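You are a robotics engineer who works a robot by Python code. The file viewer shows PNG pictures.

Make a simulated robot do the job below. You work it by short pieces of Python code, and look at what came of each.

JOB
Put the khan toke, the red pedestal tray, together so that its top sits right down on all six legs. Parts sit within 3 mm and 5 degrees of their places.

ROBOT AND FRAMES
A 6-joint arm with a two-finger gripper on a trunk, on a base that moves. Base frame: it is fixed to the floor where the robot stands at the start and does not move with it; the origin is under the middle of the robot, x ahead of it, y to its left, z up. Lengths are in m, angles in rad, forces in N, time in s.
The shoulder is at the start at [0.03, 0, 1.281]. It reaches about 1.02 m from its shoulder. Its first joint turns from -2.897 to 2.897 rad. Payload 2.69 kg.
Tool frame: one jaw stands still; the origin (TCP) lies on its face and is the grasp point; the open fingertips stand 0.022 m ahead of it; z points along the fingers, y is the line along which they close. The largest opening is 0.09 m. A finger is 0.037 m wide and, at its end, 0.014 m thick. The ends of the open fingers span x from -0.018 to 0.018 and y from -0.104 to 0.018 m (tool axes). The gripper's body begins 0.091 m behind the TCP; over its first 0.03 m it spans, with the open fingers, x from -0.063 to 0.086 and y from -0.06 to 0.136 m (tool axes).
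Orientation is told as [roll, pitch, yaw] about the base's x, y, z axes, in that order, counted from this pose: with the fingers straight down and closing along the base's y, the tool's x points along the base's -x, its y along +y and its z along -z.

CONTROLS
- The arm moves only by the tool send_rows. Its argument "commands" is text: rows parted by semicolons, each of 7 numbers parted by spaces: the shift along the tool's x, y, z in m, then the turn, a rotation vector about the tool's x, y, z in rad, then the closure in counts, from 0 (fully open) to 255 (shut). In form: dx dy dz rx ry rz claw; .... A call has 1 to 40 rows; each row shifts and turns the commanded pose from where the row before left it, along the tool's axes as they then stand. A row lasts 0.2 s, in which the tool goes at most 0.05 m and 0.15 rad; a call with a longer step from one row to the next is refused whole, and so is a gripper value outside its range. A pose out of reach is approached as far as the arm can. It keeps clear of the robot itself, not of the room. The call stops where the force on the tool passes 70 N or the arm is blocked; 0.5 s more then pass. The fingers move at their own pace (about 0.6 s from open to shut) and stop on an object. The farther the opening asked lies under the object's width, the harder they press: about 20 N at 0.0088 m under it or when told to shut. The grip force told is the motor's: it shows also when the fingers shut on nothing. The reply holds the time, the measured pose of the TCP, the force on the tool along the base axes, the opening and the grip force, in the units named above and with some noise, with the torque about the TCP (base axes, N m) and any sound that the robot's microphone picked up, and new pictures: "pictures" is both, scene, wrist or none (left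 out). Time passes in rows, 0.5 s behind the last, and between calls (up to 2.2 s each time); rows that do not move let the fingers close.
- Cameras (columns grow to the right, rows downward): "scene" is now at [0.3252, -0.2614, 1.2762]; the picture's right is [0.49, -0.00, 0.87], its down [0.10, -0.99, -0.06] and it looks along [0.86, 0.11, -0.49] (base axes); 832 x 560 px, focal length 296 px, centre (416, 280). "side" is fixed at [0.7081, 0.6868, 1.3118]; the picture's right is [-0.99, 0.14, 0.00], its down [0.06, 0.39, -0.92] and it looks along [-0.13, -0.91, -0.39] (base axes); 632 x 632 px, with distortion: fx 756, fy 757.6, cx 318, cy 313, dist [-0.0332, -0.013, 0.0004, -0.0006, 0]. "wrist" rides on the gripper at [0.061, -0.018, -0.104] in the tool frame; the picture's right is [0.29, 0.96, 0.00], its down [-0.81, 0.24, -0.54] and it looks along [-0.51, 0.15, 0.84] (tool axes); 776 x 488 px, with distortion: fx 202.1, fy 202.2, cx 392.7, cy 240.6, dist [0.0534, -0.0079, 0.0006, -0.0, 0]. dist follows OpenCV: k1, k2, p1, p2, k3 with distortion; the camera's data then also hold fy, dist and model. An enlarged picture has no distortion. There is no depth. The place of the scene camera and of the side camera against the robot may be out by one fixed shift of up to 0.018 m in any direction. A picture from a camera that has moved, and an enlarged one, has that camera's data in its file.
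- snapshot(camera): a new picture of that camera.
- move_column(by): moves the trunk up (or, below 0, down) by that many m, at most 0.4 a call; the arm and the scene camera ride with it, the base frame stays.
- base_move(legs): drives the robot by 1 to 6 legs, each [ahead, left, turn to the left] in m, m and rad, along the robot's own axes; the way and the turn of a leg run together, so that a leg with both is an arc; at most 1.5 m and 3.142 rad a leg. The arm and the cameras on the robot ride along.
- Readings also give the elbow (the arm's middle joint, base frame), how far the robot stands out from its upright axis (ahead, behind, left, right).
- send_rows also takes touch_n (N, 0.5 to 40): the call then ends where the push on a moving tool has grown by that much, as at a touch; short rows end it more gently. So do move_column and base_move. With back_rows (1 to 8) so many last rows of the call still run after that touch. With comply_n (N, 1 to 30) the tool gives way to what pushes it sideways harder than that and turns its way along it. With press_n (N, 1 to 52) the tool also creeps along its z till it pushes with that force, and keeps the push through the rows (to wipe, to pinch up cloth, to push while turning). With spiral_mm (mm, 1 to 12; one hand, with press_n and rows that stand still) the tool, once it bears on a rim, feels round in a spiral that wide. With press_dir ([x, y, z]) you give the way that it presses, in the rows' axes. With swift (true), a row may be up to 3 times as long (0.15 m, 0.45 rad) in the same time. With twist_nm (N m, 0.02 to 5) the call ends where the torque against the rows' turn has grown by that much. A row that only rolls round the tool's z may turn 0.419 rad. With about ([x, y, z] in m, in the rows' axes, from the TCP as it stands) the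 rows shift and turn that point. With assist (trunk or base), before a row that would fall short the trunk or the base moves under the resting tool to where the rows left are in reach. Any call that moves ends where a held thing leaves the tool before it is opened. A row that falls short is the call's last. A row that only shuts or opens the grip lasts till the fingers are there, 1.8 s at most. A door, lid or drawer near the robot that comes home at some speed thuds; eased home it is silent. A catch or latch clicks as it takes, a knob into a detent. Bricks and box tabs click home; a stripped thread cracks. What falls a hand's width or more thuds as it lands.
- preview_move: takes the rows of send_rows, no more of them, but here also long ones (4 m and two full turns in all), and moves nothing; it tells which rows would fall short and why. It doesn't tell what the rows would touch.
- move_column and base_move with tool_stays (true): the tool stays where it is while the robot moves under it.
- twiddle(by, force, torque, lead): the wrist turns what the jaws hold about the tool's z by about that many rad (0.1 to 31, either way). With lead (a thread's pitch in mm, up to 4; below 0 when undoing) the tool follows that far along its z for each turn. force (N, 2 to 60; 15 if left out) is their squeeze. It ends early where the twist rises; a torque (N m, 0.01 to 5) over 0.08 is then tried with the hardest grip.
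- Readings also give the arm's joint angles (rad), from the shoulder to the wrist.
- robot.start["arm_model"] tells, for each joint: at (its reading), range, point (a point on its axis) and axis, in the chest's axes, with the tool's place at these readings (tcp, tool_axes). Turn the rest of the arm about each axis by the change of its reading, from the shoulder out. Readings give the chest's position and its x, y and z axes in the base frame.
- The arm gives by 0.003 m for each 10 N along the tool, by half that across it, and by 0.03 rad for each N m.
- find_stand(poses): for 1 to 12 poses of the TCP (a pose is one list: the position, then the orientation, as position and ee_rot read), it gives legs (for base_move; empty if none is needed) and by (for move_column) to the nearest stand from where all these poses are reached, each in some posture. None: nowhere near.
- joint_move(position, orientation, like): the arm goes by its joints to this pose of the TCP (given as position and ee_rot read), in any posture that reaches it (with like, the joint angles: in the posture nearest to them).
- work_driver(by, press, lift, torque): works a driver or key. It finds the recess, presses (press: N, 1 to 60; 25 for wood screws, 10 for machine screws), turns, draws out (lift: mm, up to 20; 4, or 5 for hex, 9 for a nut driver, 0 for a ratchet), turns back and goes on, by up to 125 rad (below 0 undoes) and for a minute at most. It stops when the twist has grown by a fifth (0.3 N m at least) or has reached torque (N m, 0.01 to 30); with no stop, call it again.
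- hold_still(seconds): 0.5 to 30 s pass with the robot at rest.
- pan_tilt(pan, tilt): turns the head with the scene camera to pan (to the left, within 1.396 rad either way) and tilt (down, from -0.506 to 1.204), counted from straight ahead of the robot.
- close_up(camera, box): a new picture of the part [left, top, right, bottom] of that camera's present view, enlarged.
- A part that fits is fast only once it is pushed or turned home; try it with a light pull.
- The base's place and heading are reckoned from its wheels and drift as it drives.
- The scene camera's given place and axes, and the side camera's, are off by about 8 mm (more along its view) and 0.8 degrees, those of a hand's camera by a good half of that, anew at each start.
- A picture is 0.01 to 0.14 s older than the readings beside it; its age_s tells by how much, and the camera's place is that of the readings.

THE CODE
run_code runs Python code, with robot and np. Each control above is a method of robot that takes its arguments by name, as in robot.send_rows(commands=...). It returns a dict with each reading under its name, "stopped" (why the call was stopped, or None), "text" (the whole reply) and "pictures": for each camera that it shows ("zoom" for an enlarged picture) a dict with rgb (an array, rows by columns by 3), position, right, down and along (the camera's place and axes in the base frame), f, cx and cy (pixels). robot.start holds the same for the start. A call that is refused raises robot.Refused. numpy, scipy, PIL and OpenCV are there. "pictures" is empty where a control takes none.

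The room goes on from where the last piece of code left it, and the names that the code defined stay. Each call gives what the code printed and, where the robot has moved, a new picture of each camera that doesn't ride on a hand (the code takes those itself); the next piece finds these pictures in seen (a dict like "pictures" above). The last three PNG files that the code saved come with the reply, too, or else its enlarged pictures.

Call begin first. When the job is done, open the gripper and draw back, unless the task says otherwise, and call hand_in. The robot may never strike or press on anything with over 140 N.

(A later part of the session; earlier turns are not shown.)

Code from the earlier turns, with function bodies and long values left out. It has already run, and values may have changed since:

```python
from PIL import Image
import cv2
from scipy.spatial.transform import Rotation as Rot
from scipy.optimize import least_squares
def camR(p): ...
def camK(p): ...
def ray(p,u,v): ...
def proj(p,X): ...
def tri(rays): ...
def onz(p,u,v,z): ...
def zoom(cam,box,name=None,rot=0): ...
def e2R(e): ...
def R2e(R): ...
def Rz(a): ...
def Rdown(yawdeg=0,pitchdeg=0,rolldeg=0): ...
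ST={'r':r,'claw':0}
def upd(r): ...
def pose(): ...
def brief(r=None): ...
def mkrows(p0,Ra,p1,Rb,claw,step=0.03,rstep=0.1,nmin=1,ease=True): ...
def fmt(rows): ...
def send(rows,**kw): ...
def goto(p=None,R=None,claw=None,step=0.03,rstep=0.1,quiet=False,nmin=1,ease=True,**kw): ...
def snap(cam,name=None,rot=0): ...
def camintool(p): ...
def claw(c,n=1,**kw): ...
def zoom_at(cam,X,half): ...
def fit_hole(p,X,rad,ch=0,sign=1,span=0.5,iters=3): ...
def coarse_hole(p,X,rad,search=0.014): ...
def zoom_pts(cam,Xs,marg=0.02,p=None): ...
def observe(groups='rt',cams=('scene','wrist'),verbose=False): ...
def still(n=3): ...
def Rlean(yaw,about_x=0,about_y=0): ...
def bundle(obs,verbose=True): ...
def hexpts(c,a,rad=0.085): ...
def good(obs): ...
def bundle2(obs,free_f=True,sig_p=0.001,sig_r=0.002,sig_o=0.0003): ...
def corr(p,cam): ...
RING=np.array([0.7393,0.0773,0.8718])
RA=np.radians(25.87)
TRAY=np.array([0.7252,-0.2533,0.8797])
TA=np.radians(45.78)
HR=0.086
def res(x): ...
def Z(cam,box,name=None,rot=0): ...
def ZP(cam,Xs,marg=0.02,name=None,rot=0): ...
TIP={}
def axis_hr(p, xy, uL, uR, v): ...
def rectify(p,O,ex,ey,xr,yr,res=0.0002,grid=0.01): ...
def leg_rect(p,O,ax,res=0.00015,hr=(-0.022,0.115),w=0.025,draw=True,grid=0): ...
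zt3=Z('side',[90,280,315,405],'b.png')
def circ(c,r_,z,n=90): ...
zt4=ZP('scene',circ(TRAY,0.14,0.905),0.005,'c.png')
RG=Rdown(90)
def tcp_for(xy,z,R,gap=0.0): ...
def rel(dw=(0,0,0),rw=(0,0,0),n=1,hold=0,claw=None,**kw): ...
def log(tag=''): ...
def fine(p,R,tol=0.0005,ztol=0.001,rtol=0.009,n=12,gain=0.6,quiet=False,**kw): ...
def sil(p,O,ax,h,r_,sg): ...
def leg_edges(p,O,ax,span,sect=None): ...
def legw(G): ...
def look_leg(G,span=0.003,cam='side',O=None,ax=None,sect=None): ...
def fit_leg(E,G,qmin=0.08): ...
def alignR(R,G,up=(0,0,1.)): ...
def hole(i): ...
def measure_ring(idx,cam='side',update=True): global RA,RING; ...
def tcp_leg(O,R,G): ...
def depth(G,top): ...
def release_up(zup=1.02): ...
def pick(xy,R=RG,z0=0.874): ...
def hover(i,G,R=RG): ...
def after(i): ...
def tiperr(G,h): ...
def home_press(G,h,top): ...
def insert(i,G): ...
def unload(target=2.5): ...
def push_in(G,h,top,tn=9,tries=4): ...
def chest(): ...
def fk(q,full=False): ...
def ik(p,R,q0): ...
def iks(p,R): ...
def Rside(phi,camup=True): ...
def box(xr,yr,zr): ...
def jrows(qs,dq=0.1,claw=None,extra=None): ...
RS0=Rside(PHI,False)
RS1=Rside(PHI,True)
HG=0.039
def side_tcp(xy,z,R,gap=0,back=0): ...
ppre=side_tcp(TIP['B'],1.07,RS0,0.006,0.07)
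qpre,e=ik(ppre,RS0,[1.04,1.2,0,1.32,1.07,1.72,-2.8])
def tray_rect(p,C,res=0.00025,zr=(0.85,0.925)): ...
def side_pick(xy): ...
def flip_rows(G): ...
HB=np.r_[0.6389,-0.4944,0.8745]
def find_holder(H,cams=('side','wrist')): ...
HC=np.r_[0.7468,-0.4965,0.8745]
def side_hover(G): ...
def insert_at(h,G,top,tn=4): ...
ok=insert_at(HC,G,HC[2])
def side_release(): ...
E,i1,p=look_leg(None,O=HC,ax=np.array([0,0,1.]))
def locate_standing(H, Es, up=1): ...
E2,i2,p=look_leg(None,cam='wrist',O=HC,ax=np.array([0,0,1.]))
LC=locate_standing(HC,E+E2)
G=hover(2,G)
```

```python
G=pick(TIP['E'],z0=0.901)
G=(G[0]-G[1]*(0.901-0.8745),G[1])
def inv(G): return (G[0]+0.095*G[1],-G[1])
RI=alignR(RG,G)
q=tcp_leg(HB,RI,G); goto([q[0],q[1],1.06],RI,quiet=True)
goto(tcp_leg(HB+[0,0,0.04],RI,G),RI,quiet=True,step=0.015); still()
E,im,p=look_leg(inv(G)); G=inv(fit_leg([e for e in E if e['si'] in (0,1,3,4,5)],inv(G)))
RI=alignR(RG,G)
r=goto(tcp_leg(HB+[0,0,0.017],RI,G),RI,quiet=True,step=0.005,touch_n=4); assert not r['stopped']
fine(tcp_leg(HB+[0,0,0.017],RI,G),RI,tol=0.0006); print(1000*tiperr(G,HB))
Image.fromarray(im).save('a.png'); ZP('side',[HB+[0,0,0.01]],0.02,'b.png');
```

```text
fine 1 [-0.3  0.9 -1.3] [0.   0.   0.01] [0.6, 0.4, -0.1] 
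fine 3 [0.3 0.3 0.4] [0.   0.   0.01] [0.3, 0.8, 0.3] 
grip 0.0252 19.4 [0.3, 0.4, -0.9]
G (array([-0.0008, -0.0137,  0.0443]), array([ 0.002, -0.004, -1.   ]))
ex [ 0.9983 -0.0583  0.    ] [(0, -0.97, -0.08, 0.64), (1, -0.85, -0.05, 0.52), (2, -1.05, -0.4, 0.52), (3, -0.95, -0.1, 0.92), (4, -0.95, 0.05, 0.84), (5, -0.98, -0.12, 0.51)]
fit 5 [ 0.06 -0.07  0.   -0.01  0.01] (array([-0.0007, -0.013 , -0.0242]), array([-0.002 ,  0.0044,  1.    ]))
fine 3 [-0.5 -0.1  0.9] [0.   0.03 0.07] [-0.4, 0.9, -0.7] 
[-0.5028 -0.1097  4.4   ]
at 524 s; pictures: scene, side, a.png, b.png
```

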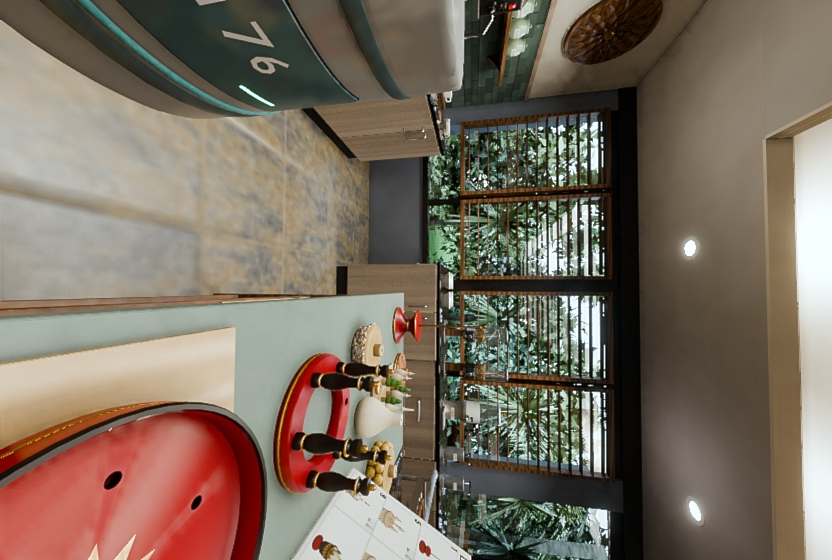

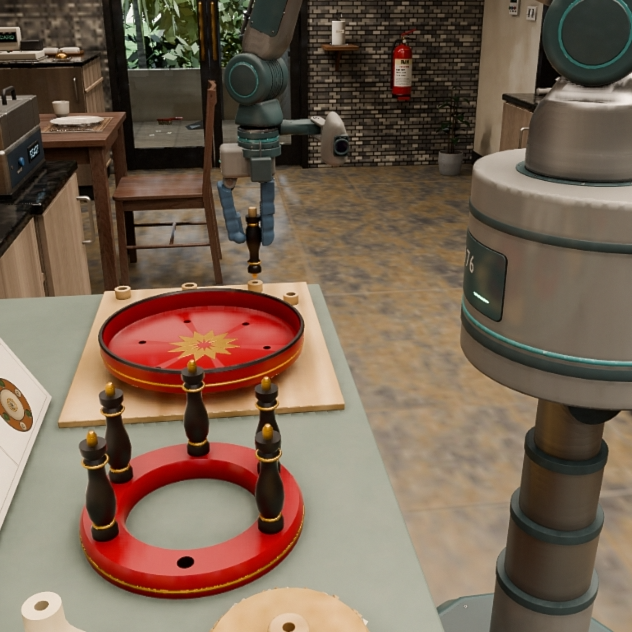

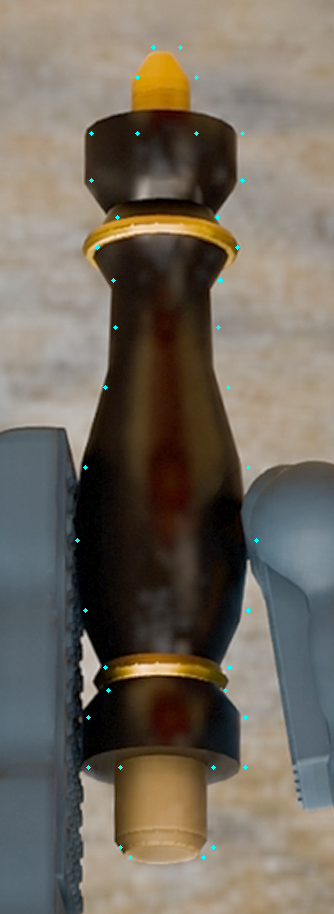

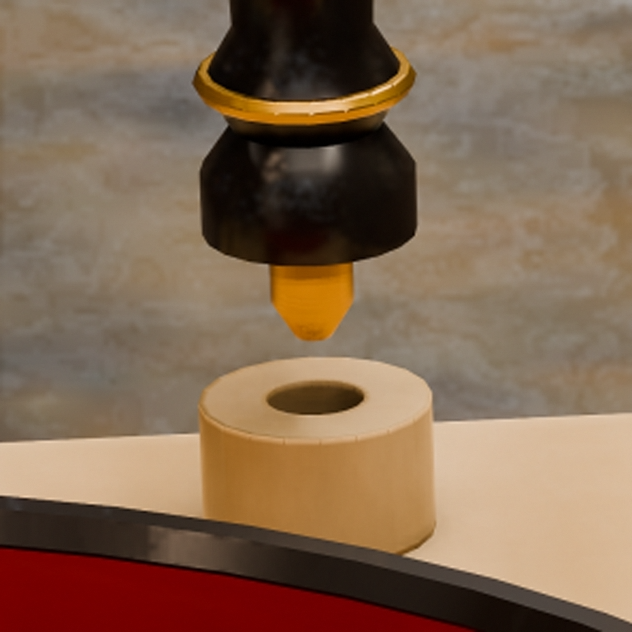

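```python
ok=insert_at(HB,G,HB[2]); print(ok); assert ok
release_up(1.06)
goto([0.62,-0.56,1.13],RG,quiet=True); upd(robot.pan_tilt(pan=0,tilt=0))
OBi=np.r_[HB[:2],0.9695]
E,i1,p=look_leg(None,O=OBi,ax=np.array([0,0,-1.])); E2,i2,p=look_leg(None,cam='scene',O=OBi,ax=np.array([0,0,-1.]))
LB=locate_standing(HB,E+E2); Image.fromarray(np.hstack([i1,i2])).save('a.png')
rows=jrows([qpre]); r=send(rows); brief()
goto(ppre,RS0,claw=125,quiet=True)
r=goto(side_tcp(LB,0.969-HG,RS0,0.006,0.06),RS0,step=0.01,touch_n=5)
```

```text
d 6.5 [0.2 1.5] [-1.3, 1.2, 1.1] False
d 0.2 [ 0.5 -0.9] [-0.2, 0.5, 1.1] [-0.01, -0.02, 0.05] True 0.0252
unloaded [-0.17  0.12  1.68]
True
t 536.8 pos [0.6223, -0.4972, 1.06] rot [-0.1 -0.2 90.1] F [0.2, 0.2, 1.0] M [-0.01, -0.01, 0.01] op 0.042 gf 0.0 q [0.607, 0.581, 0.0, 2.016, 0.005, 0.543, -2.189]  
    ["joints allow a turn about the tool's z of: [5.061, -0.698]"]
ex [ 0.9982 -0.0593  0.    ] [(0, 0.43, -0.03, 0.18), (1, 0.48, 0.07, 0.81), (2, 0.5, -0.2, 0.83), (3, 0.48, -0.07, 0.86), (4, 0.5, 0.05, 0.76), (5, 0.63, -0.07, 0.04)]
ex [-0.4104  0.9119  0.    ] [(0, -0.55, 0.05, 0.97), (1, -0.55, 0.05, 0.57), (2, -0.57, 0.07, 0.56), (3, -1.55, 0.2, 0.16), (4, -0.6, 0.1, 0.74), (5, -0.65, 0.15, 0.15)]
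offset mm [ 0.4547 -0.492 ]
rows 40 lowest over table 1.021 max step 0.007 0.065
t 548.6 pos [0.5853, -0.5486, 1.0672] rot [ 93.2 -89.8 -33.5] F [-1.1, -0.5, -0.2] M [-0.02, -0.01, 0.03] op 0.042 gf 0.2 q [1.14, 1.196, 0.0, 1.511, 0.997, 1.815, -2.782]  
    ["joints allow a turn about the tool's z of: [1.047, -0.175]"]
t 555.5 pos [0.5925, -0.5398, 0.9318] rot [ 178.9  -89.8 -118.6] F [0.5, -0.4, -0.4] M [0.02, 0.01, -0.01] op 0.0462 gf 0.0 q [1.121, 1.508, 0.0, 1.26, 0.998, 1.782, -2.833]  
    ["joints allow a turn about the tool's z of: [5.76, -0.175]"]
at 555 s; pictures: scene, side, a.png
```

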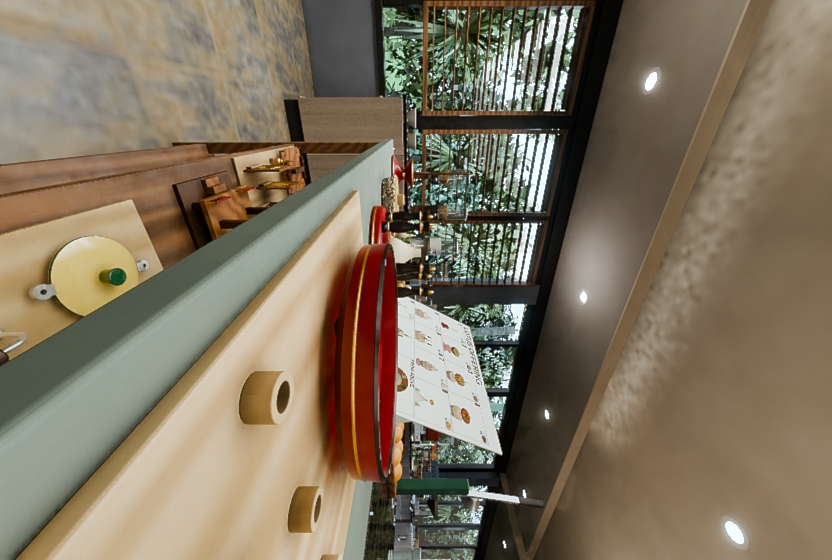

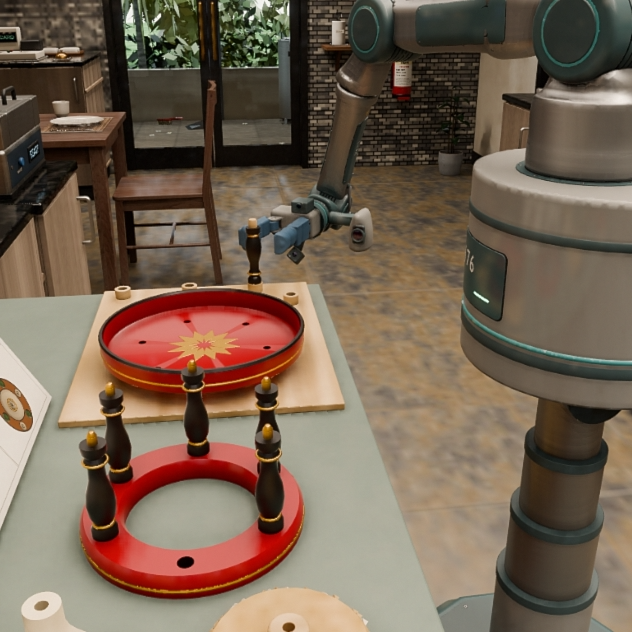

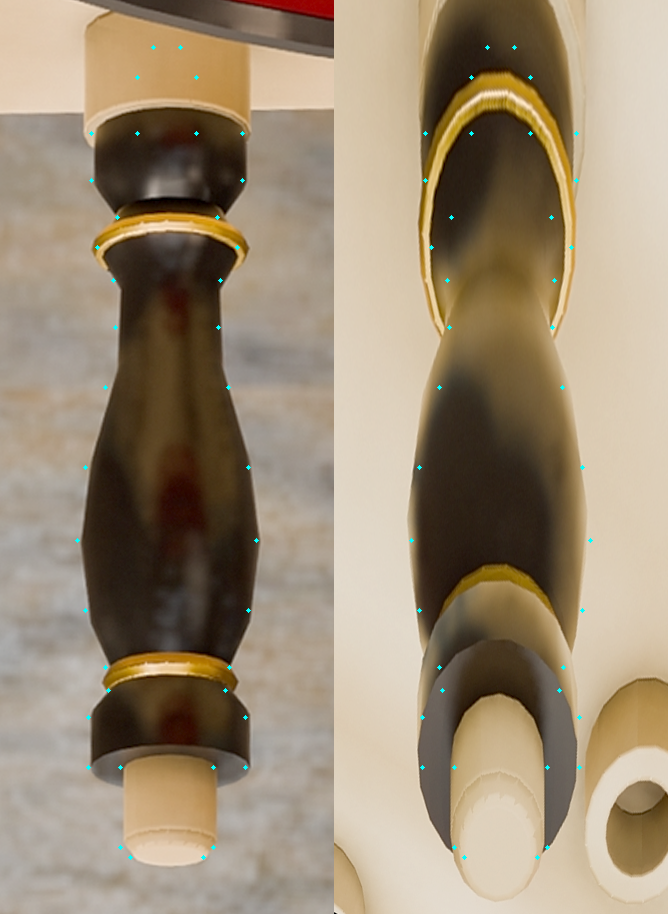

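```python
G=side_pick(LB); assert 0.020<ST['r']['opening']<0.026
E1,i1,_=look_leg(G); E2,i2,pw=look_leg(G,cam='wrist')
G=fit_leg([e for e in E1+E2 if e['si'] in (1,3,4,5)],G)
goto(side_tcp(TIP['B'],1.08,RS0,0.0,0.02),RS0,step=0.015,quiet=True)
rows=flip_rows(G)
for i in range(0,len(rows),40):
    pv=robot.preview_move(commands=fmt(rows[i:i+40]))['text']; assert 'every row is in reach' in pv,pv
    r=send(rows[i:i+40]); assert not r['stopped'],r['text']
RI=alignR(RS1,G)
goto(tcp_leg(HB+[0.04,0,0.06],RI,G),RI,step=0.012); still()
E3,i3,_=look_leg(G); E4,i4,pw=look_leg(G,cam='wrist')
Gn=fit_leg([e for e in E1+E3+E4 if e['si'] in (1,3,4,5)],G)
Image.fromarray(np.hstack([i1,i2,i3,i4])).save('a.png')
```

```text
fine 3 [-0.   0.3 -0.2] [ 0.08  0.06 -0.24] [0.8, 0.4, 0.4] 
grip 0.0219 18.0 [0.29, 0.0, -0.27]
(array([-0.0382, -0.015 ,  0.0015]), array([ 1.    , -0.0004, -0.0038]))
ex [ 0.9983 -0.0574 -0.0014] [(0, -2.85, 0.0, 0.07), (1, -2.85, 0.0, 0.54), (2, -1.48, -0.22, 0.05), (3, -2.35, -0.15, 0.63), (4, -2.1, 0.05, 0.79), (5, -1.9, -0.15, 0.48)]
ex [-0.8905  0.4549 -0.0002] [(0, -1.2, 0.05, 0.11), (1, 2.6, -0.15, 0.47), (2, 1.83, 0.23, 0.09), (3, -0.92, 0.22, 0.21), (4, 2.48, -0.18, 0.53), (5, 2.53, 0.17, 0.65)]
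fit 8 [-0.01  0.05  0.04 -0.08 -0.03  3.42 -0.01 -0.07] (array([-0.0382, -0.0125,  0.    ]), array([ 0.9999, -0.0005,  0.0161]))
[ 0.637  -0.6202  1.1226] [1.0353 1.1974 0.     1.5056 1.0956 1.7818 0.386 ]
rows 87 lowest over table 1.007 max step 0.011 0.125
t 591.2 pos [0.691, -0.5026, 0.9742] rot [163.9  89.   43.7] F [-0.2, -0.2, 0.4] M [0.03, -0.01, 0.02] op 0.0219 gf 18.1 q [0.948, 1.435, 0.0, 1.283, 1.183, 1.756, 0.382]  
    ["joints allow a turn about the tool's z of: [2.618, -3.316]"]
ex [-0.9997  0.0251 -0.0039] [(0, 0.57, -0.28, 0.27), (1, 0.52, 0.03, 0.8), (2, -2.43, -0.28, 0.06), (3, 0.43, -0.22, 0.71), (4, 0.45, -0.05, 0.26), (5, 0.43, -0.18, 0.33)]
ex [ 0.8259 -0.5638  0.0051] [(0, 2.78, 0.03, 0.1), (1, 0.52, -0.03, 0.76), (2, -0.2, 0.05, 0.19), (3, 0.55, -0.15, 0.43), (4, 0.65, 0.05, 0.78), (5, 0.68, -0.03, 0.76)]
fit 12 [-0.1  -0.05 -0.06 -0.19 -0.07 -0.02 -0.07 -0.06 -0.68 -0.67 -0.76 -0.78] (array([-0.0382, -0.0127, -0.0006]), array([0.9999, 0.0001, 0.017 ]))
at 592 s; pictures: scene, side, a.png
```

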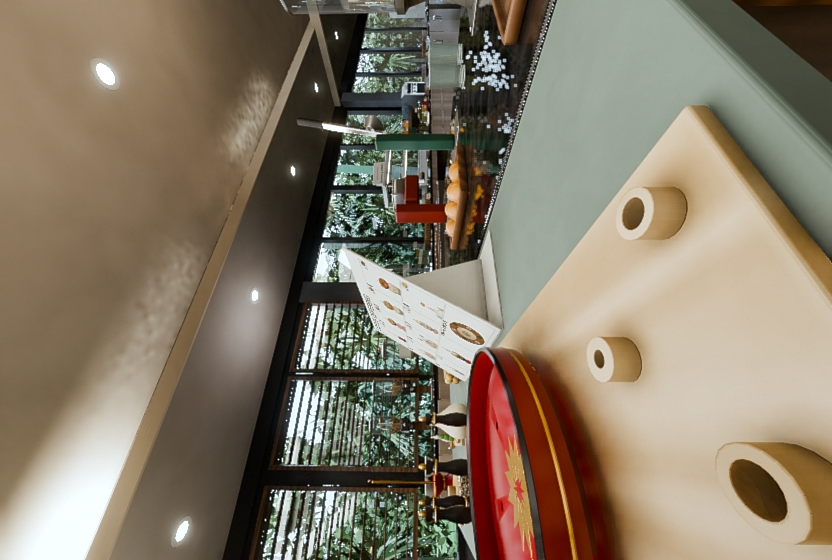

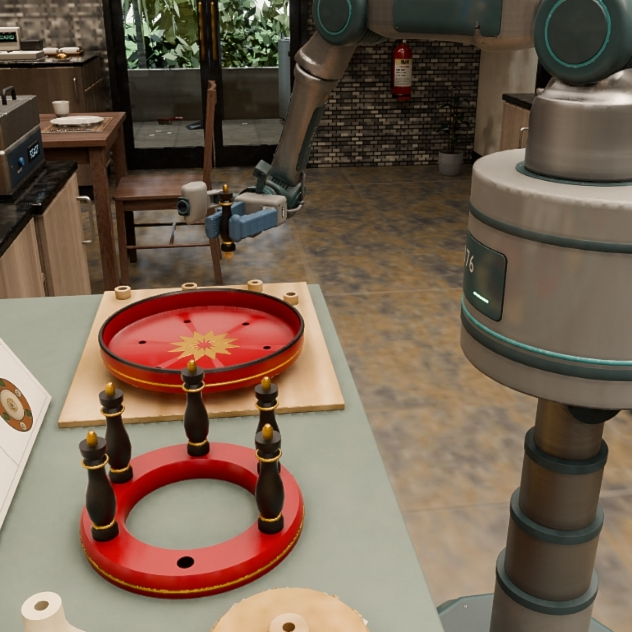

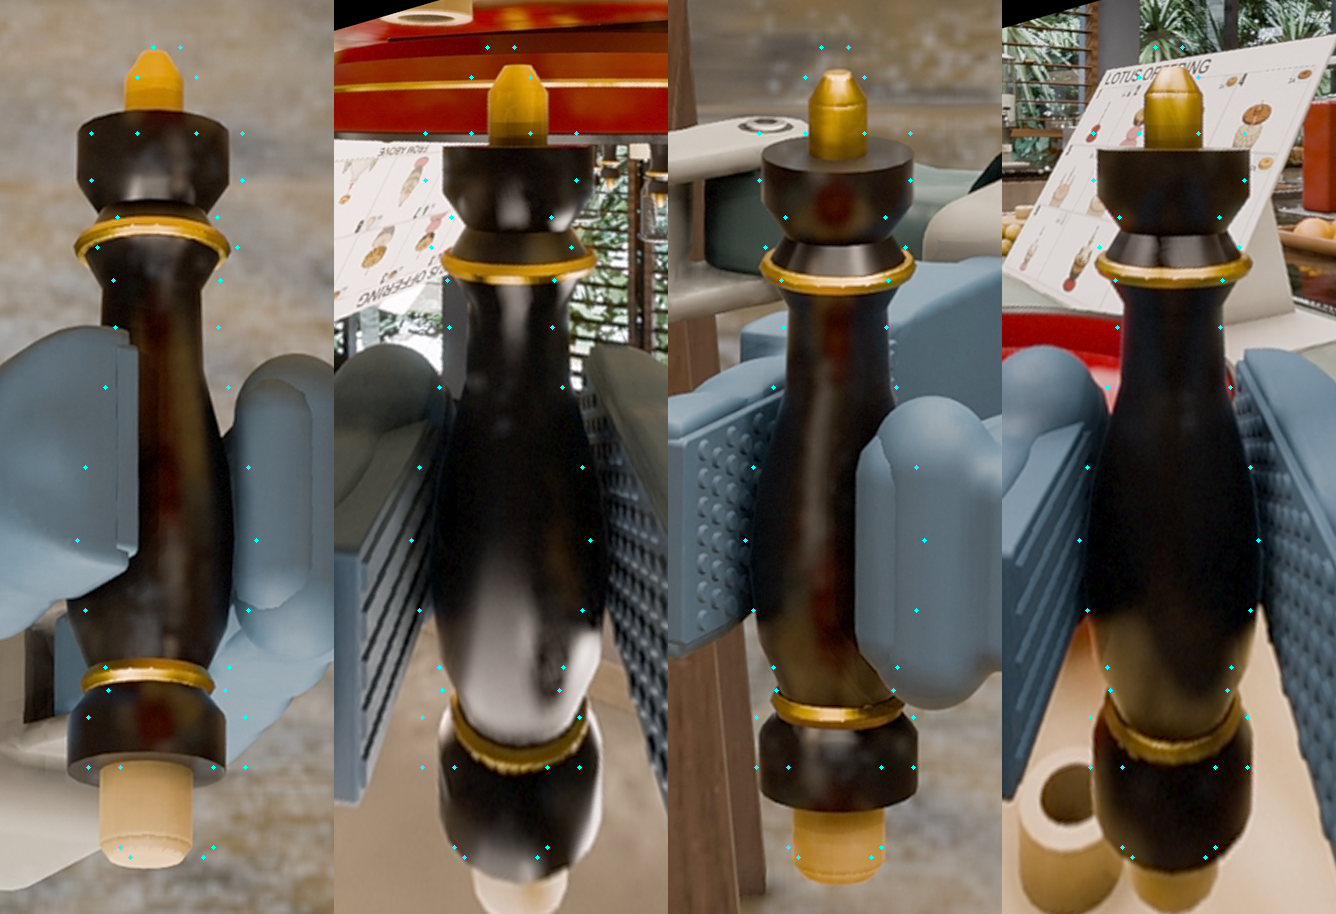

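```python
G=(np.array([-0.0408,-0.0125,0.0]),Gn[1])
RI=alignR(RS1,G)
goto(tcp_leg(HC+[0,0,0.06],RI,G),RI,step=0.012,quiet=True)
r=goto(tcp_leg(HC+[0,0,0.018],RI,G),RI,step=0.004,touch_n=4,quiet=True); assert not r['stopped'],r['text']
fine(tcp_leg(HC+[0,0,0.017],RI,G),RI,tol=0.0005); print(1000*tiperr(G,HC))
ZP('side',[HC+[0,0,0.01]],0.02,'b.png')
ok=insert_at(HC,G,HC[2]); print(ok)
ZP('side',[HC+[0,0,0.11],HC],0.01,'a.png');
```

```text
fine 10 [-0.2  0.3 -0.1] [0.04 0.11 0.07] [0.2, 0.6, -0.3] 
[-0.2913  0.3777  3.4308]
d 7.9 [0.3 0.3] [-0.3, 0.5, -0.1] False
d -0.4 [0.7 0.2] [-0.5, 0.4, -1.6] [0.01, 0.02, -0.03] True 0.0219
unloaded [-0.21 -0.24 -0.24]
True
at 608 s; pictures: scene, side, b.png, a.png
```

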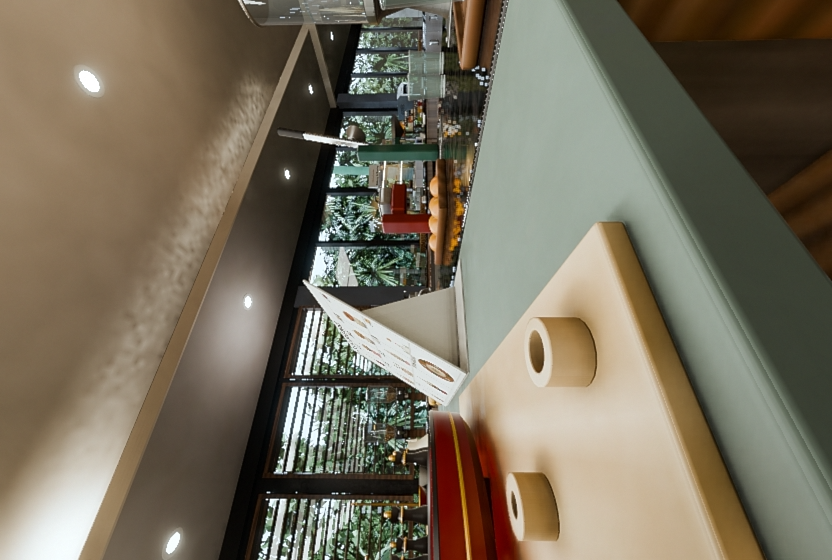

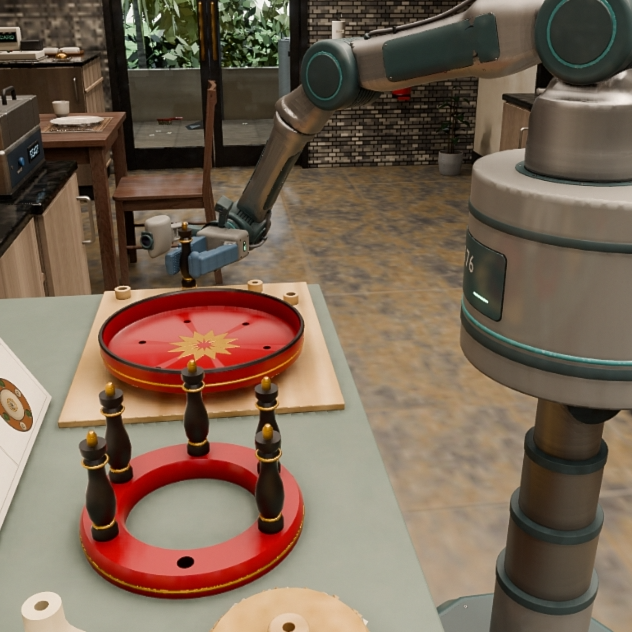

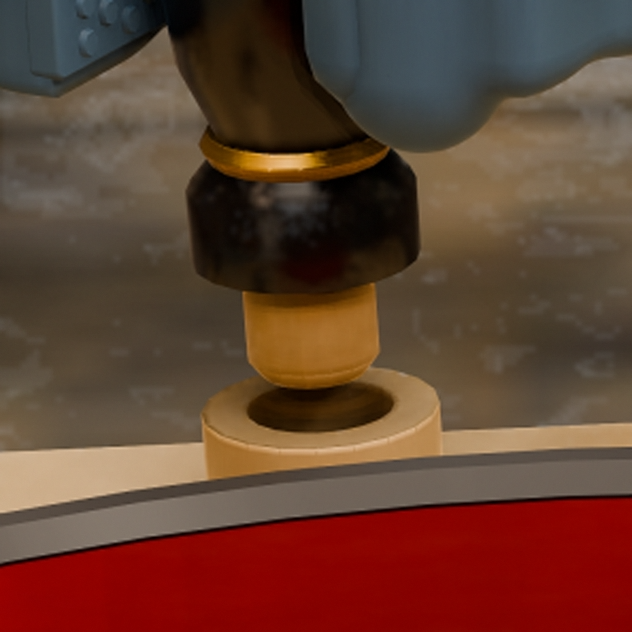

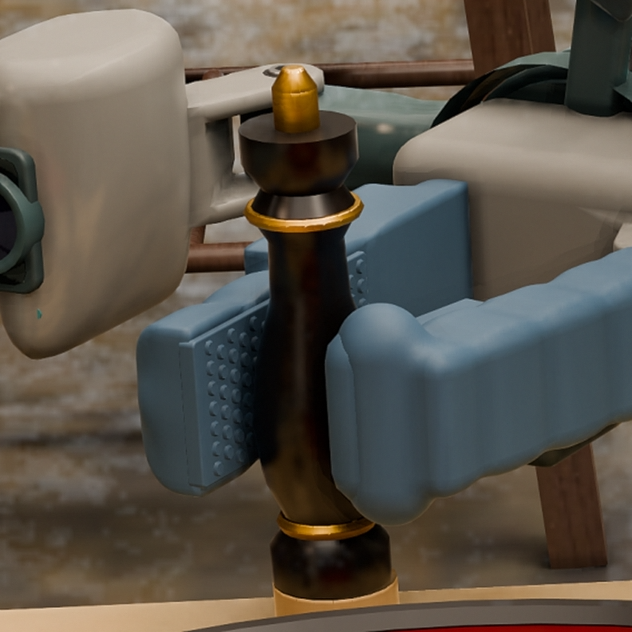

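```python
side_release()
upd(robot.pan_tilt(pan=-1.39,tilt=0))
E,i1,p=look_leg(None,O=HC,ax=np.array([0,0,1.]))
goto([0.69,-0.46,1.07],Rdown(0),quiet=True); still()
E2,i2,p=look_leg(None,cam='wrist',O=HC,ax=np.array([0,0,1.]))
LC=locate_standing(HC,E+E2)
measure_ring([1])
G=pick(LC); G=hover(1,G)
if insert(1,G): after(1)
else: ZP('side',[hole(1)+[0,0,0.01]],0.03,'b.png')
```

```text
t 619.2 pos [0.7464, -0.5324, 1.0807] rot [-157.8   88.7   82.4] F [0.2, -1.0, -0.7] M [0.0, -0.01, -0.01] op 0.0461 gf 0.0 q [0.906, 1.29, 0.0, 1.213, 1.264, 1.813, 0.609]  
    ["joints allow a turn about the tool's z of: [2.269, -1.92]"]
rows 42 lowest over table 1.005 max step 0.006 0.091
t 628.4 pos [0.6824, -0.5406, 1.1191] rot [-0.2 -0.2  0.1] F [0.2, -0.4, -0.9] M [0.01, -0.02, -0.01] op 0.0461 gf 0.1 q [0.607, 0.6, 0.0, 1.745, -0.002, 0.789, -0.611]  
    ["joints allow a turn about the tool's z of: [3.491, -2.269]"]
ex [-0.9995 -0.0322  0.    ] [(0, 1.38, -0.13, 0.0), (1, -0.07, 0.02, 0.49), (2, -0.07, -0.18, 0.64), (3, -0.05, -0.15, 0.51), (4, -0.1, 0.1, 0.93), (5, -0.15, 0.0, 0.65)]
ex [-0.1395 -0.9902  0.    ] [(0, 1.68, 0.32, 0.15), (1, -0.3, 0.1, 0.95), (2, -0.3, -0.15, 0.38), (3, 0.58, 0.03, 0.26), (4, -0.45, 0.1, 1.05), (5, -0.5, -0.05, 0.59)]
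offset mm [0.0816 0.3492]
ring: too few holes [1] [array([ 0.01, -0.  ])]
fine 0 [ 0.2  0.6 -0.4] [-0.17 -0.23  0.18] [-0.7, -0.3, 0.3] 
fine 3 [-0.4  0.3  0.4] [ 0.11 -0.17 -0.1 ] [0.7, -0.1, 0.6] 
grip 0.0248 20.0 [0.7, -0.1, 0.7]
G (array([-0.0008, -0.0138,  0.0446]), array([-0.005,  0.003, -1.   ]))
ex [-0.9975 -0.07    0.0001] [(0, 0.3, -0.25, 0.28), (1, 0.38, 0.03, 1.0), (2, 0.32, -0.38, 0.51), (3, 0.8, -0.05, 0.65), (4, 1.17, -0.13, 0.47), (5, 1.22, -0.07, 0.8)]
fit 4 [-0.02  0.1  -0.04 -0.01] (array([-0.0007, -0.0135,  0.0446]), array([-0.0044,  0.0119, -0.9999]))
fine 4 [-0.  -0.2 -0.9] [ 0.15 -0.17 -0.22] [0.1, -0.5, -0.8] 
tip err [ 0.1239 -0.144   2.1228]
d 7.7 [-0.6 -0.3] [0.4, 0.0, 0.0] False
d -1.4 [-0.   0.5] [0.1, -0.5, 2.7] [0.0, 0.02, -0.01] True 0.0248
unloaded [-0.28 -0.12  2.29]
home d -1.4 [0.2 0.6] [0.5, 0.0, -0.8] True
t 680.4 pos [0.7293, 0.1603, 1.0391] rot [ 0.7 -0.1 89.9] F [0.1, 0.3, -0.1] M [0.0, 0.01, 0.0] op 0.0427 gf 0.0 q [-0.642, 0.867, 0.0, 1.478, 0.014, 0.803, -0.941]  
    ["joints allow a turn about the tool's z of: [3.84, -1.92]"]
ring: too few holes [] []
ex [-0.9974 -0.0717  0.    ] [(0, -2.3, 0.15, 0.12), (1, 0.45, 0.05, 1.22), (2, 0.45, 0.05, 0.7), (3, 0.48, 0.02, 0.93), (4, 0.9, -0.2, 0.48), (5, 0.58, -0.12, 0.53)]
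at 680 s; pictures: scene, side, a.png, b.png
```

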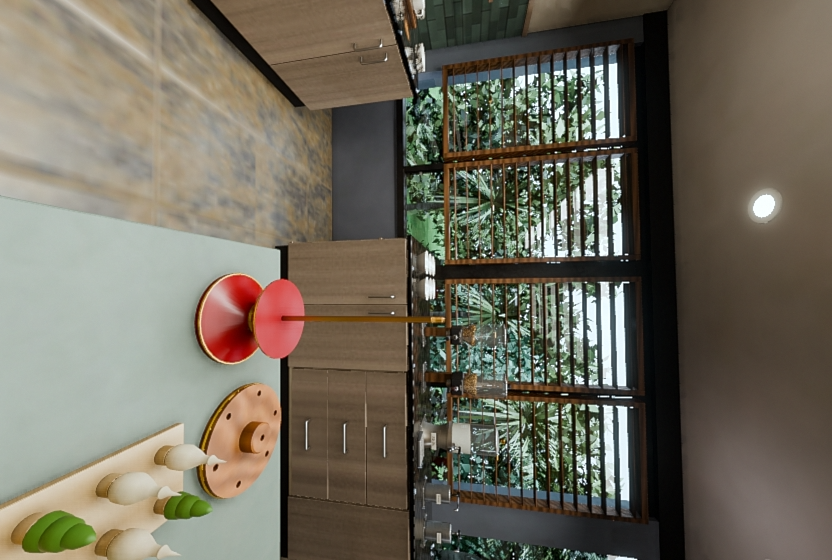

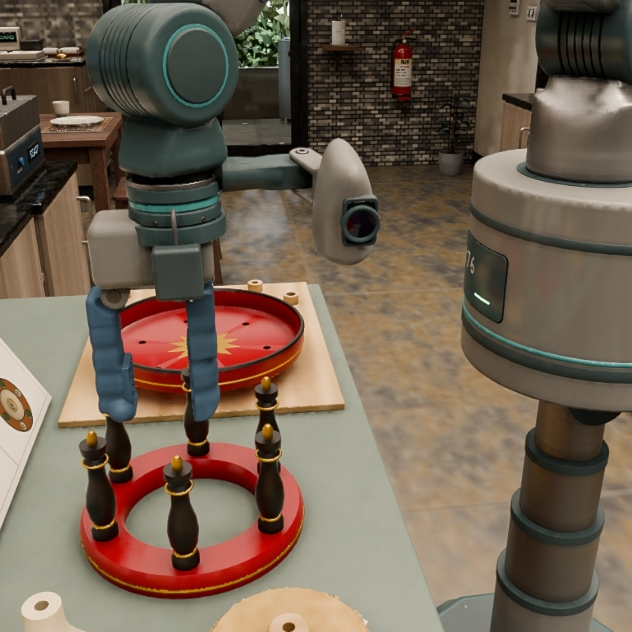

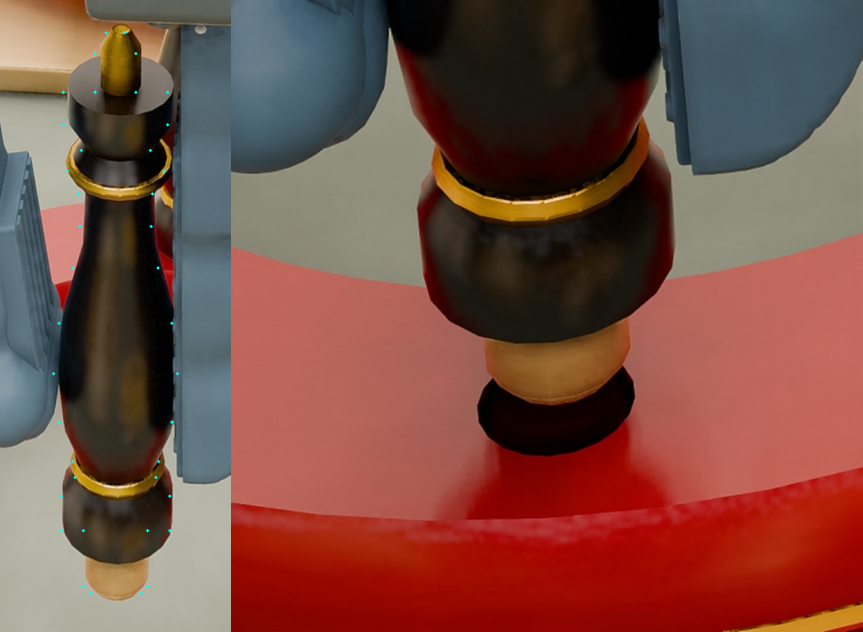

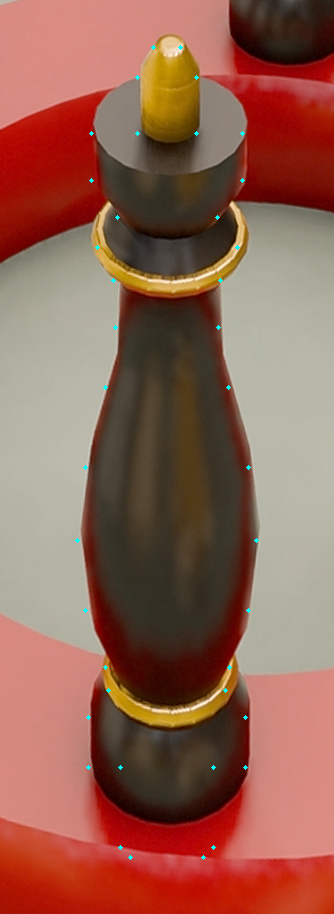

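```python
goto([0.73,0.10,1.10],RG,quiet=True)
goto([0.74,-0.038,1.10],Rdown(0),rstep=0.14,quiet=True); upd(robot.pan_tilt(pan=0,tilt=0)); still()
PINS=np.array([hole(i)+[0,0,0.094] for i in range(6)])
pa=ZP('scene',PINS,0.02,'a.png')
COL=[]
for i in range(6):
    p=ZP('scene',[PINS[i]],0.02)
    best=None
    for sg in (1,-1):
        c,rr,res=fit_hole(p,PINS[i],0.0113,ch=0,sign=sg,span=0.2)
        if best is None or res<best[2]: best=(c,rr,res)
    print(i,(1000*(best[0]-PINS[i])).round(2),best[1:]); COL.append(best[0])
for nm,p,pts in (('rim outer',zt4,[(150,280),(679,285),(415,15),(415,544)]),('rim inner',zt4,[(163,280),(667,285),(415,28),(415,531)]),('floor',zt4,[(186,280),(644,285),(415,51),(415,510)])):
    for z in ((0.905,0.91) if nm!='floor' else (0.88,0.884)):
        X=np.array([onz(p,u,v,z) for u,v in pts]); print(nm,z,X.mean(0),np.linalg.norm(X[:,:2]-TRAY[:2],axis=1))
im=zt3['rgb'].copy()
for r_,z,col in ((0.137,0.908,(0,255,255)),(0.131,0.908,(0,255,0)),(0.1345,0.881,(255,255,0))):
    for u,v in proj(zt3,circ(TRAY,r_,z)): cv2.circle(im,(int(round(u)),int(round(v))),1,col,-1)
Image.fromarray(cv2.resize(im,None,fx=1.8,fy=1.8)).save('b.png')
```

```text
0 [-0.08 -0.95  0.  ] (np.float64(0.012595338337188003), np.float64(0.001626867474444993))
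1 [-0.39 -1.98  0.  ] (np.float64(0.012547969569962186), np.float64(0.0015606243407927667))
2 [ 1.74 -0.43  0.  ] (np.float64(0.012588782291215985), np.float64(0.0013300561478078133))
3 [2.03 0.13 0.  ] (np.float64(0.012591236422276612), np.float64(0.0012386596449420993))
4 [0.56 1.53 0.  ] (np.float64(0.012457901521095473), np.float64(0.0014853295146467149))
5 [-0.39 -0.06  0.  ] (np.float64(0.012437387864120021), np.float64(0.001392363213889442))
rim outer 0.905 [ 0.725  -0.2539  0.905 ] [0.1373 0.1365 0.1371 0.1367]
rim outer 0.91 [ 0.725 -0.254  0.91 ] [0.1348 0.1339 0.1345 0.1342]
rim inner 0.905 [ 0.7252 -0.254   0.905 ] [0.1305 0.1303 0.1303 0.13  ]
rim inner 0.91 [ 0.7251 -0.254   0.91  ] [0.1282 0.1279 0.1279 0.1277]
floor 0.88 [ 0.7254 -0.254   0.88  ] [0.1292 0.1294 0.1295 0.1296]
floor 0.884 [ 0.7254 -0.254   0.884 ] [0.1275 0.1276 0.1277 0.128 ]
at 688 s; pictures: scene, side, a.png, b.png
```

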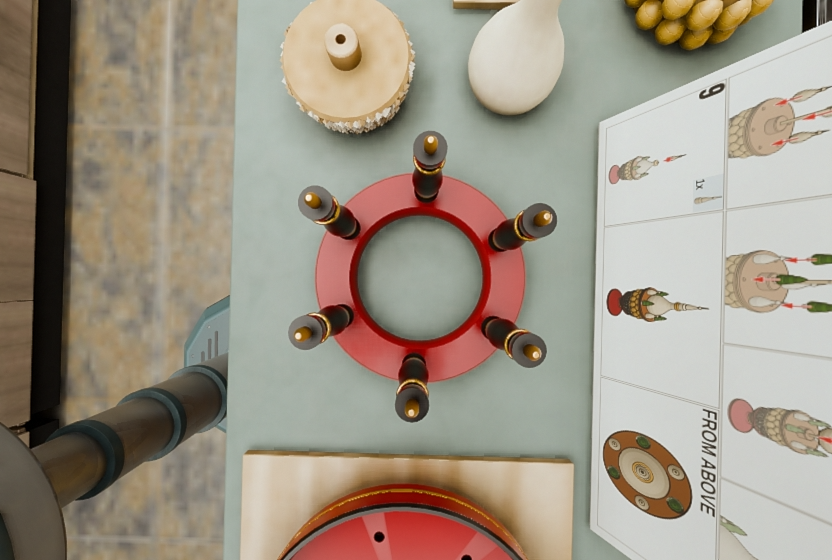

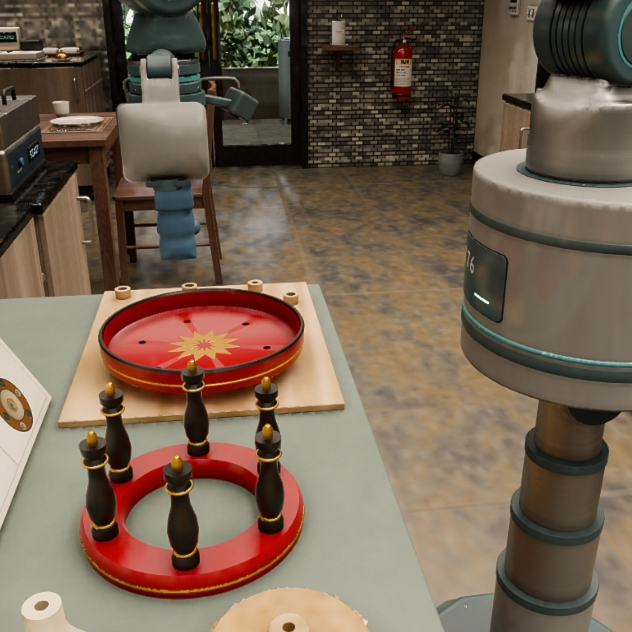

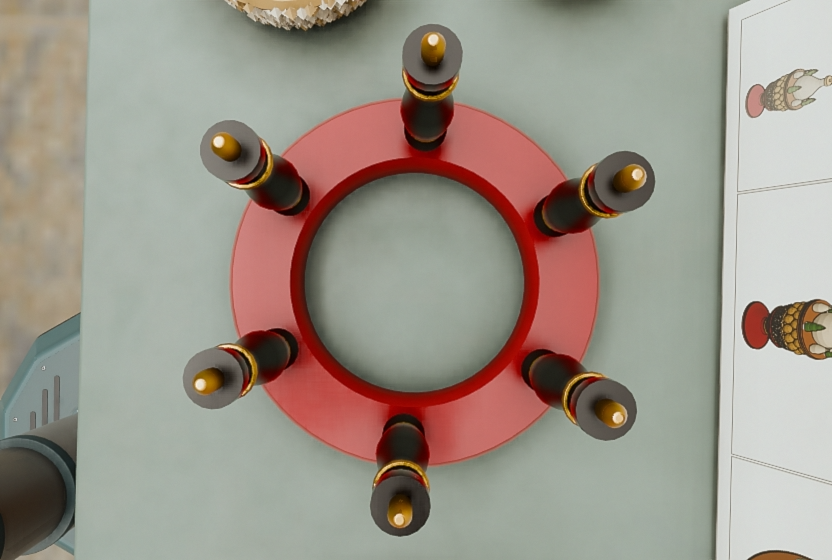

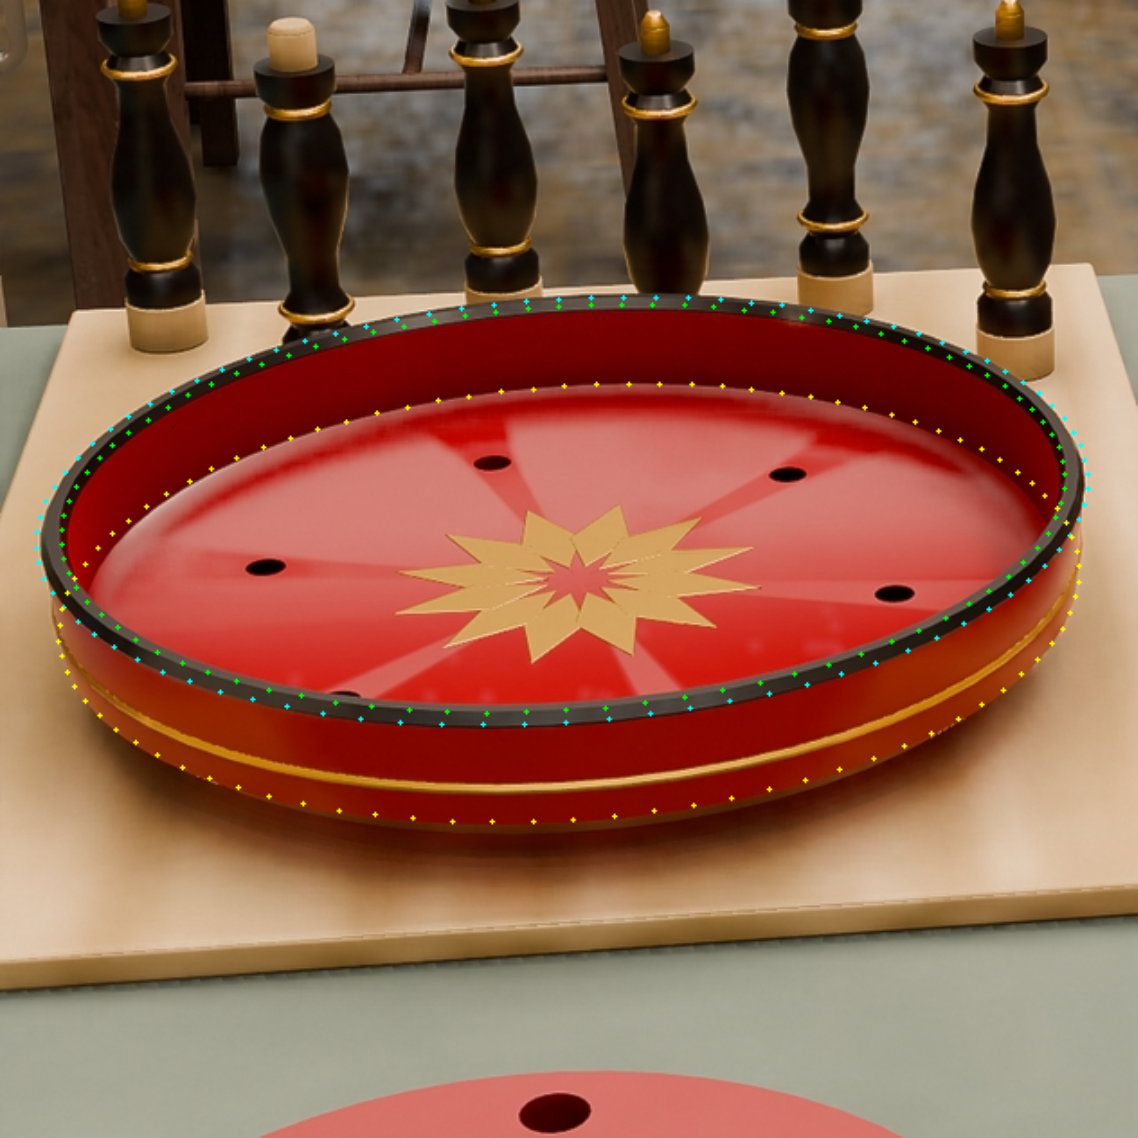

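```python
tp=[(639,174),(433,39),(219,142),(200,384),(399,520),(619,418)]
PT=np.array([onz(pa,u,v,0.9785) for u,v in tp]); print((1000*(PT-PINS))[:,:2].round(1))
f=least_squares(lambda x:(hexpts([x[0],x[1],0],x[2],HR)[:,:2]-PT[:,:2]).ravel(),[RING[0],RING[1],RA],x_scale=0.001); print(f.x[:2],np.degrees(f.x[2]),(1000*f.fun).round(1)); PC=f.x
goto([0.63,-0.22,1.2],Rdown(100),rstep=0.14)
r=upd(robot.move_column(by=-0.17,tool_stays=True)); brief(); print(r['chest position'],r['trunk travel left (down, up)'],r['robot x, y, heading'])
goto([0.66,-0.25,1.08],Rdown(100))
```

```text
[[ 1.2 -0.3]
 [-0.5 -0.8]
 [ 1.   0.1]
 [ 0.8 -0. ]
 [ 0.4  0.5]
 [ 0.5 -0.6]]
[0.7406 0.0766] 25.845095474268224 [-0.6  0.   1.2  0.6 -0.4 -0.2 -0.3 -0.1  0.1 -0.7  0.   0.4]
t 692.5 pos [0.6297, -0.2192, 1.1973] rot [-0.1  0.1 99.8] F [0.3, -0.1, -0.6] M [0.01, 0.02, -0.02] op 0.0427 gf 0.1 q [-0.002, 0.178, 0.0, 2.176, -0.002, 0.784, -1.744]  
    ["joints allow a turn about the tool's z of: [4.712, -1.222]"]
t 695.5 pos [0.6301, -0.2188, 1.1991] rot [-0.1  0.1 99.8] F [0.4, 0.6, 0.8] M [0.0, 0.01, 0.0] op 0.0427 gf 0.0 q [-0.003, -0.009, 0.0, 1.895, -0.002, 1.25, -1.742]  
[0.1935, -0.2179, 1.1113] [-0.18, 0.36] [0.1919, -0.2193, -0.004]
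t 697.6 pos [0.658, -0.2515, 1.08] rot [ 0.1  0.  99.8] F [-0.2, 0.1, -0.2] M [0.01, -0.01, -0.01] op 0.0427 gf 0.2 q [0.07, 0.166, 0.0, 2.023, 0.0, 0.949, -1.815]  
    ["joints allow a turn about the tool's z of: [4.712, -1.047]"]
at 698 s; pictures: scene, side
```

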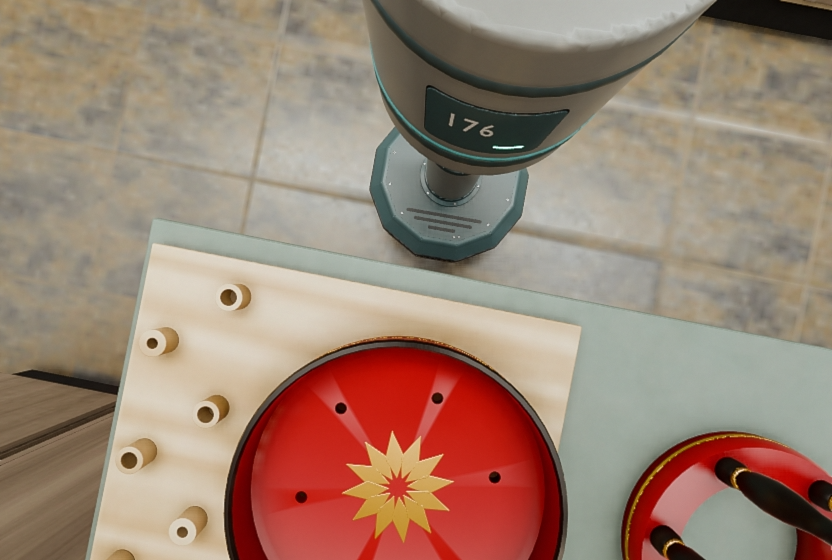

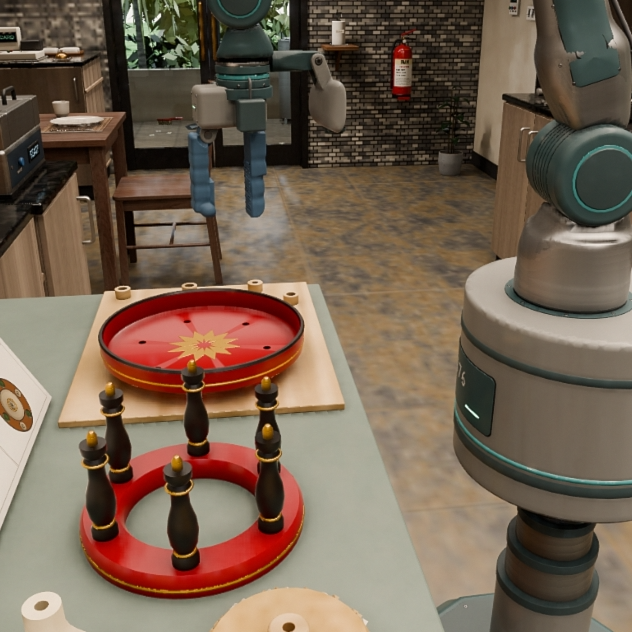

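```python
HL=hexpts([0,0,0],0,HR)
def tray_pose(C,Rt,cams=('side','wrist'),search=0.006,save=None,verbose=True):
    obs=[]; ims=[]
    for cam in cams:
        X=C+HL@Rt.T; p=ZP(cam,X,0.02); h,w=p['rgb'].shape[:2]; im=p['rgb'].copy()
        # work in the tray's frame
        q=dict(p); q['position']=Rt.T@(p['position']-C); q['right'],q['down'],q['along']=(Rt.T@camR(p)).T
        for i in range(6):
            if ((HL[i]-q['position'])@camR(q))[2]<0.02: continue
            uv=proj(q,[HL[i]])[0]
            if not(12<uv[0]<w-12 and 12<uv[1]<h-12): continue
            Xc,sc=coarse_hole(q,HL[i],0.0051,search)
            if sc<0.78: continue
            c,rr,res=fit_hole(q,Xc,0.0051)
            if res>0.0003 or abs(rr-0.0051)>0.0005: continue
            d=Rt@(c-q['position']); obs.append((cam,i,p['position'],d/np.linalg.norm(d)))
            cv2.circle(im,tuple(int(round(x)) for x in proj(q,[c])[0]),2,(0,255,255),-1)
        ims.append(cv2.resize(im,None,fx=560/h,fy=560/h))
    def mk(x): return C+x[:3],Rot.from_rotvec(x[3:6]).as_matrix()@Rt
    def res(x):
        c,R=mk(x); return np.concatenate([np.cross(c+R@HL[i]-o-(x[6:9] if cam!='side' else 0),d)/0.00005 for cam,i,o,d in obs]+[x[6:9]/0.0005,x[:3]/0.02,x[3:6]/0.2])
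    f=least_squares(res,np.zeros(9),x_scale=0.001,loss='soft_l1'); c,R=mk(f.x)
    if save: Image.fromarray(np.hstack(ims)).save(save)
    if verbose: print('tray',[o[0][0]+str(o[1]) for o in obs],'C',c,'rpy',np.degrees(Rot.from_matrix(R).as_euler('xyz'))[2].round(2),'normal deg',np.degrees(R[:2,2]).round(2),'res mm',(0.05*np.abs(f.fun[:-9]).max()).round(2),'wrist off',(1000*f.x[6:9]).round(1))
    return c,R
TC,TR=tray_pose(TRAY,Rz(TA),save='a.png')
AL=np.radians(190); er=np.array([np.cos(AL),np.sin(AL),0]); et=np.cross([0,0,1.],er)
RT=Rot.from_rotvec(et*np.radians(3)).as_matrix()@Rdown(100); print(RT[:,2],er)
def rim_tcp(z,gap): return np.r_[(TC+er*(0.135+gap))[:2],z]
goto(rim_tcp(0.97,0.005),RT,claw=183)
fine(rim_tcp(0.945,0.005),RT,tol=0.001,ztol=0.002)
r=goto(rim_tcp(0.9035,0.005),RT,step=0.004,touch_n=4)
t,R=pose(); ZP('side',[t+[0.05,0,0.05],t+[-0.04,0,-0.04]],0.005,'b.png'); ZP('wrist',[t+R@[0.03,-0.05,-0.02],t+R@[0.03,0.02,0.03],t+R@[-0.03,0.02,-0.02]],0.005,'c.png');
```

```text
tray ['s2', 's3', 's4', 's5', 'w0', 'w1', 'w2', 'w3', 'w4', 'w5'] C [ 0.7252 -0.253   0.8799] rpy 45.74 normal deg [-0.   -0.04] res mm 0.13 wrist off [ 0.9 -0.1 -0.6]
[ 0.0515  0.0091 -0.9986] [-0.9848 -0.1736  0.    ]
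t 699.6 pos [0.5892, -0.2767, 0.971] rot [-2.8 -0.5 99.9] F [0.3, -0.2, 0.0] M [0.0, -0.04, -0.01] op 0.0252 gf 0.0 q [0.168, 0.202, 0.0, 2.361, 0.047, 0.532, -1.958]  
    ["joints allow a turn about the tool's z of: [4.887, -1.047]"]
fine 3 [ 0.7  0.2 -0.1] [-0.07 -0.28 -0.08] [-0.3, -0.5, 0.5] 
t 704.5 pos [0.5863, -0.2773, 0.901] rot [ -3.2   0.  100.5] F [1.0, -0.4, -0.7] M [0.04, 0.03, -0.05] op 0.0252 gf 0.0 q [0.166, 0.368, 0.0, 2.405, 0.061, 0.314, -1.984]  
    ["joints allow a turn about the tool's z of: [4.887, -1.047]"]
at 705 s; pictures: scene, side, a.png, b.png, c.png
```

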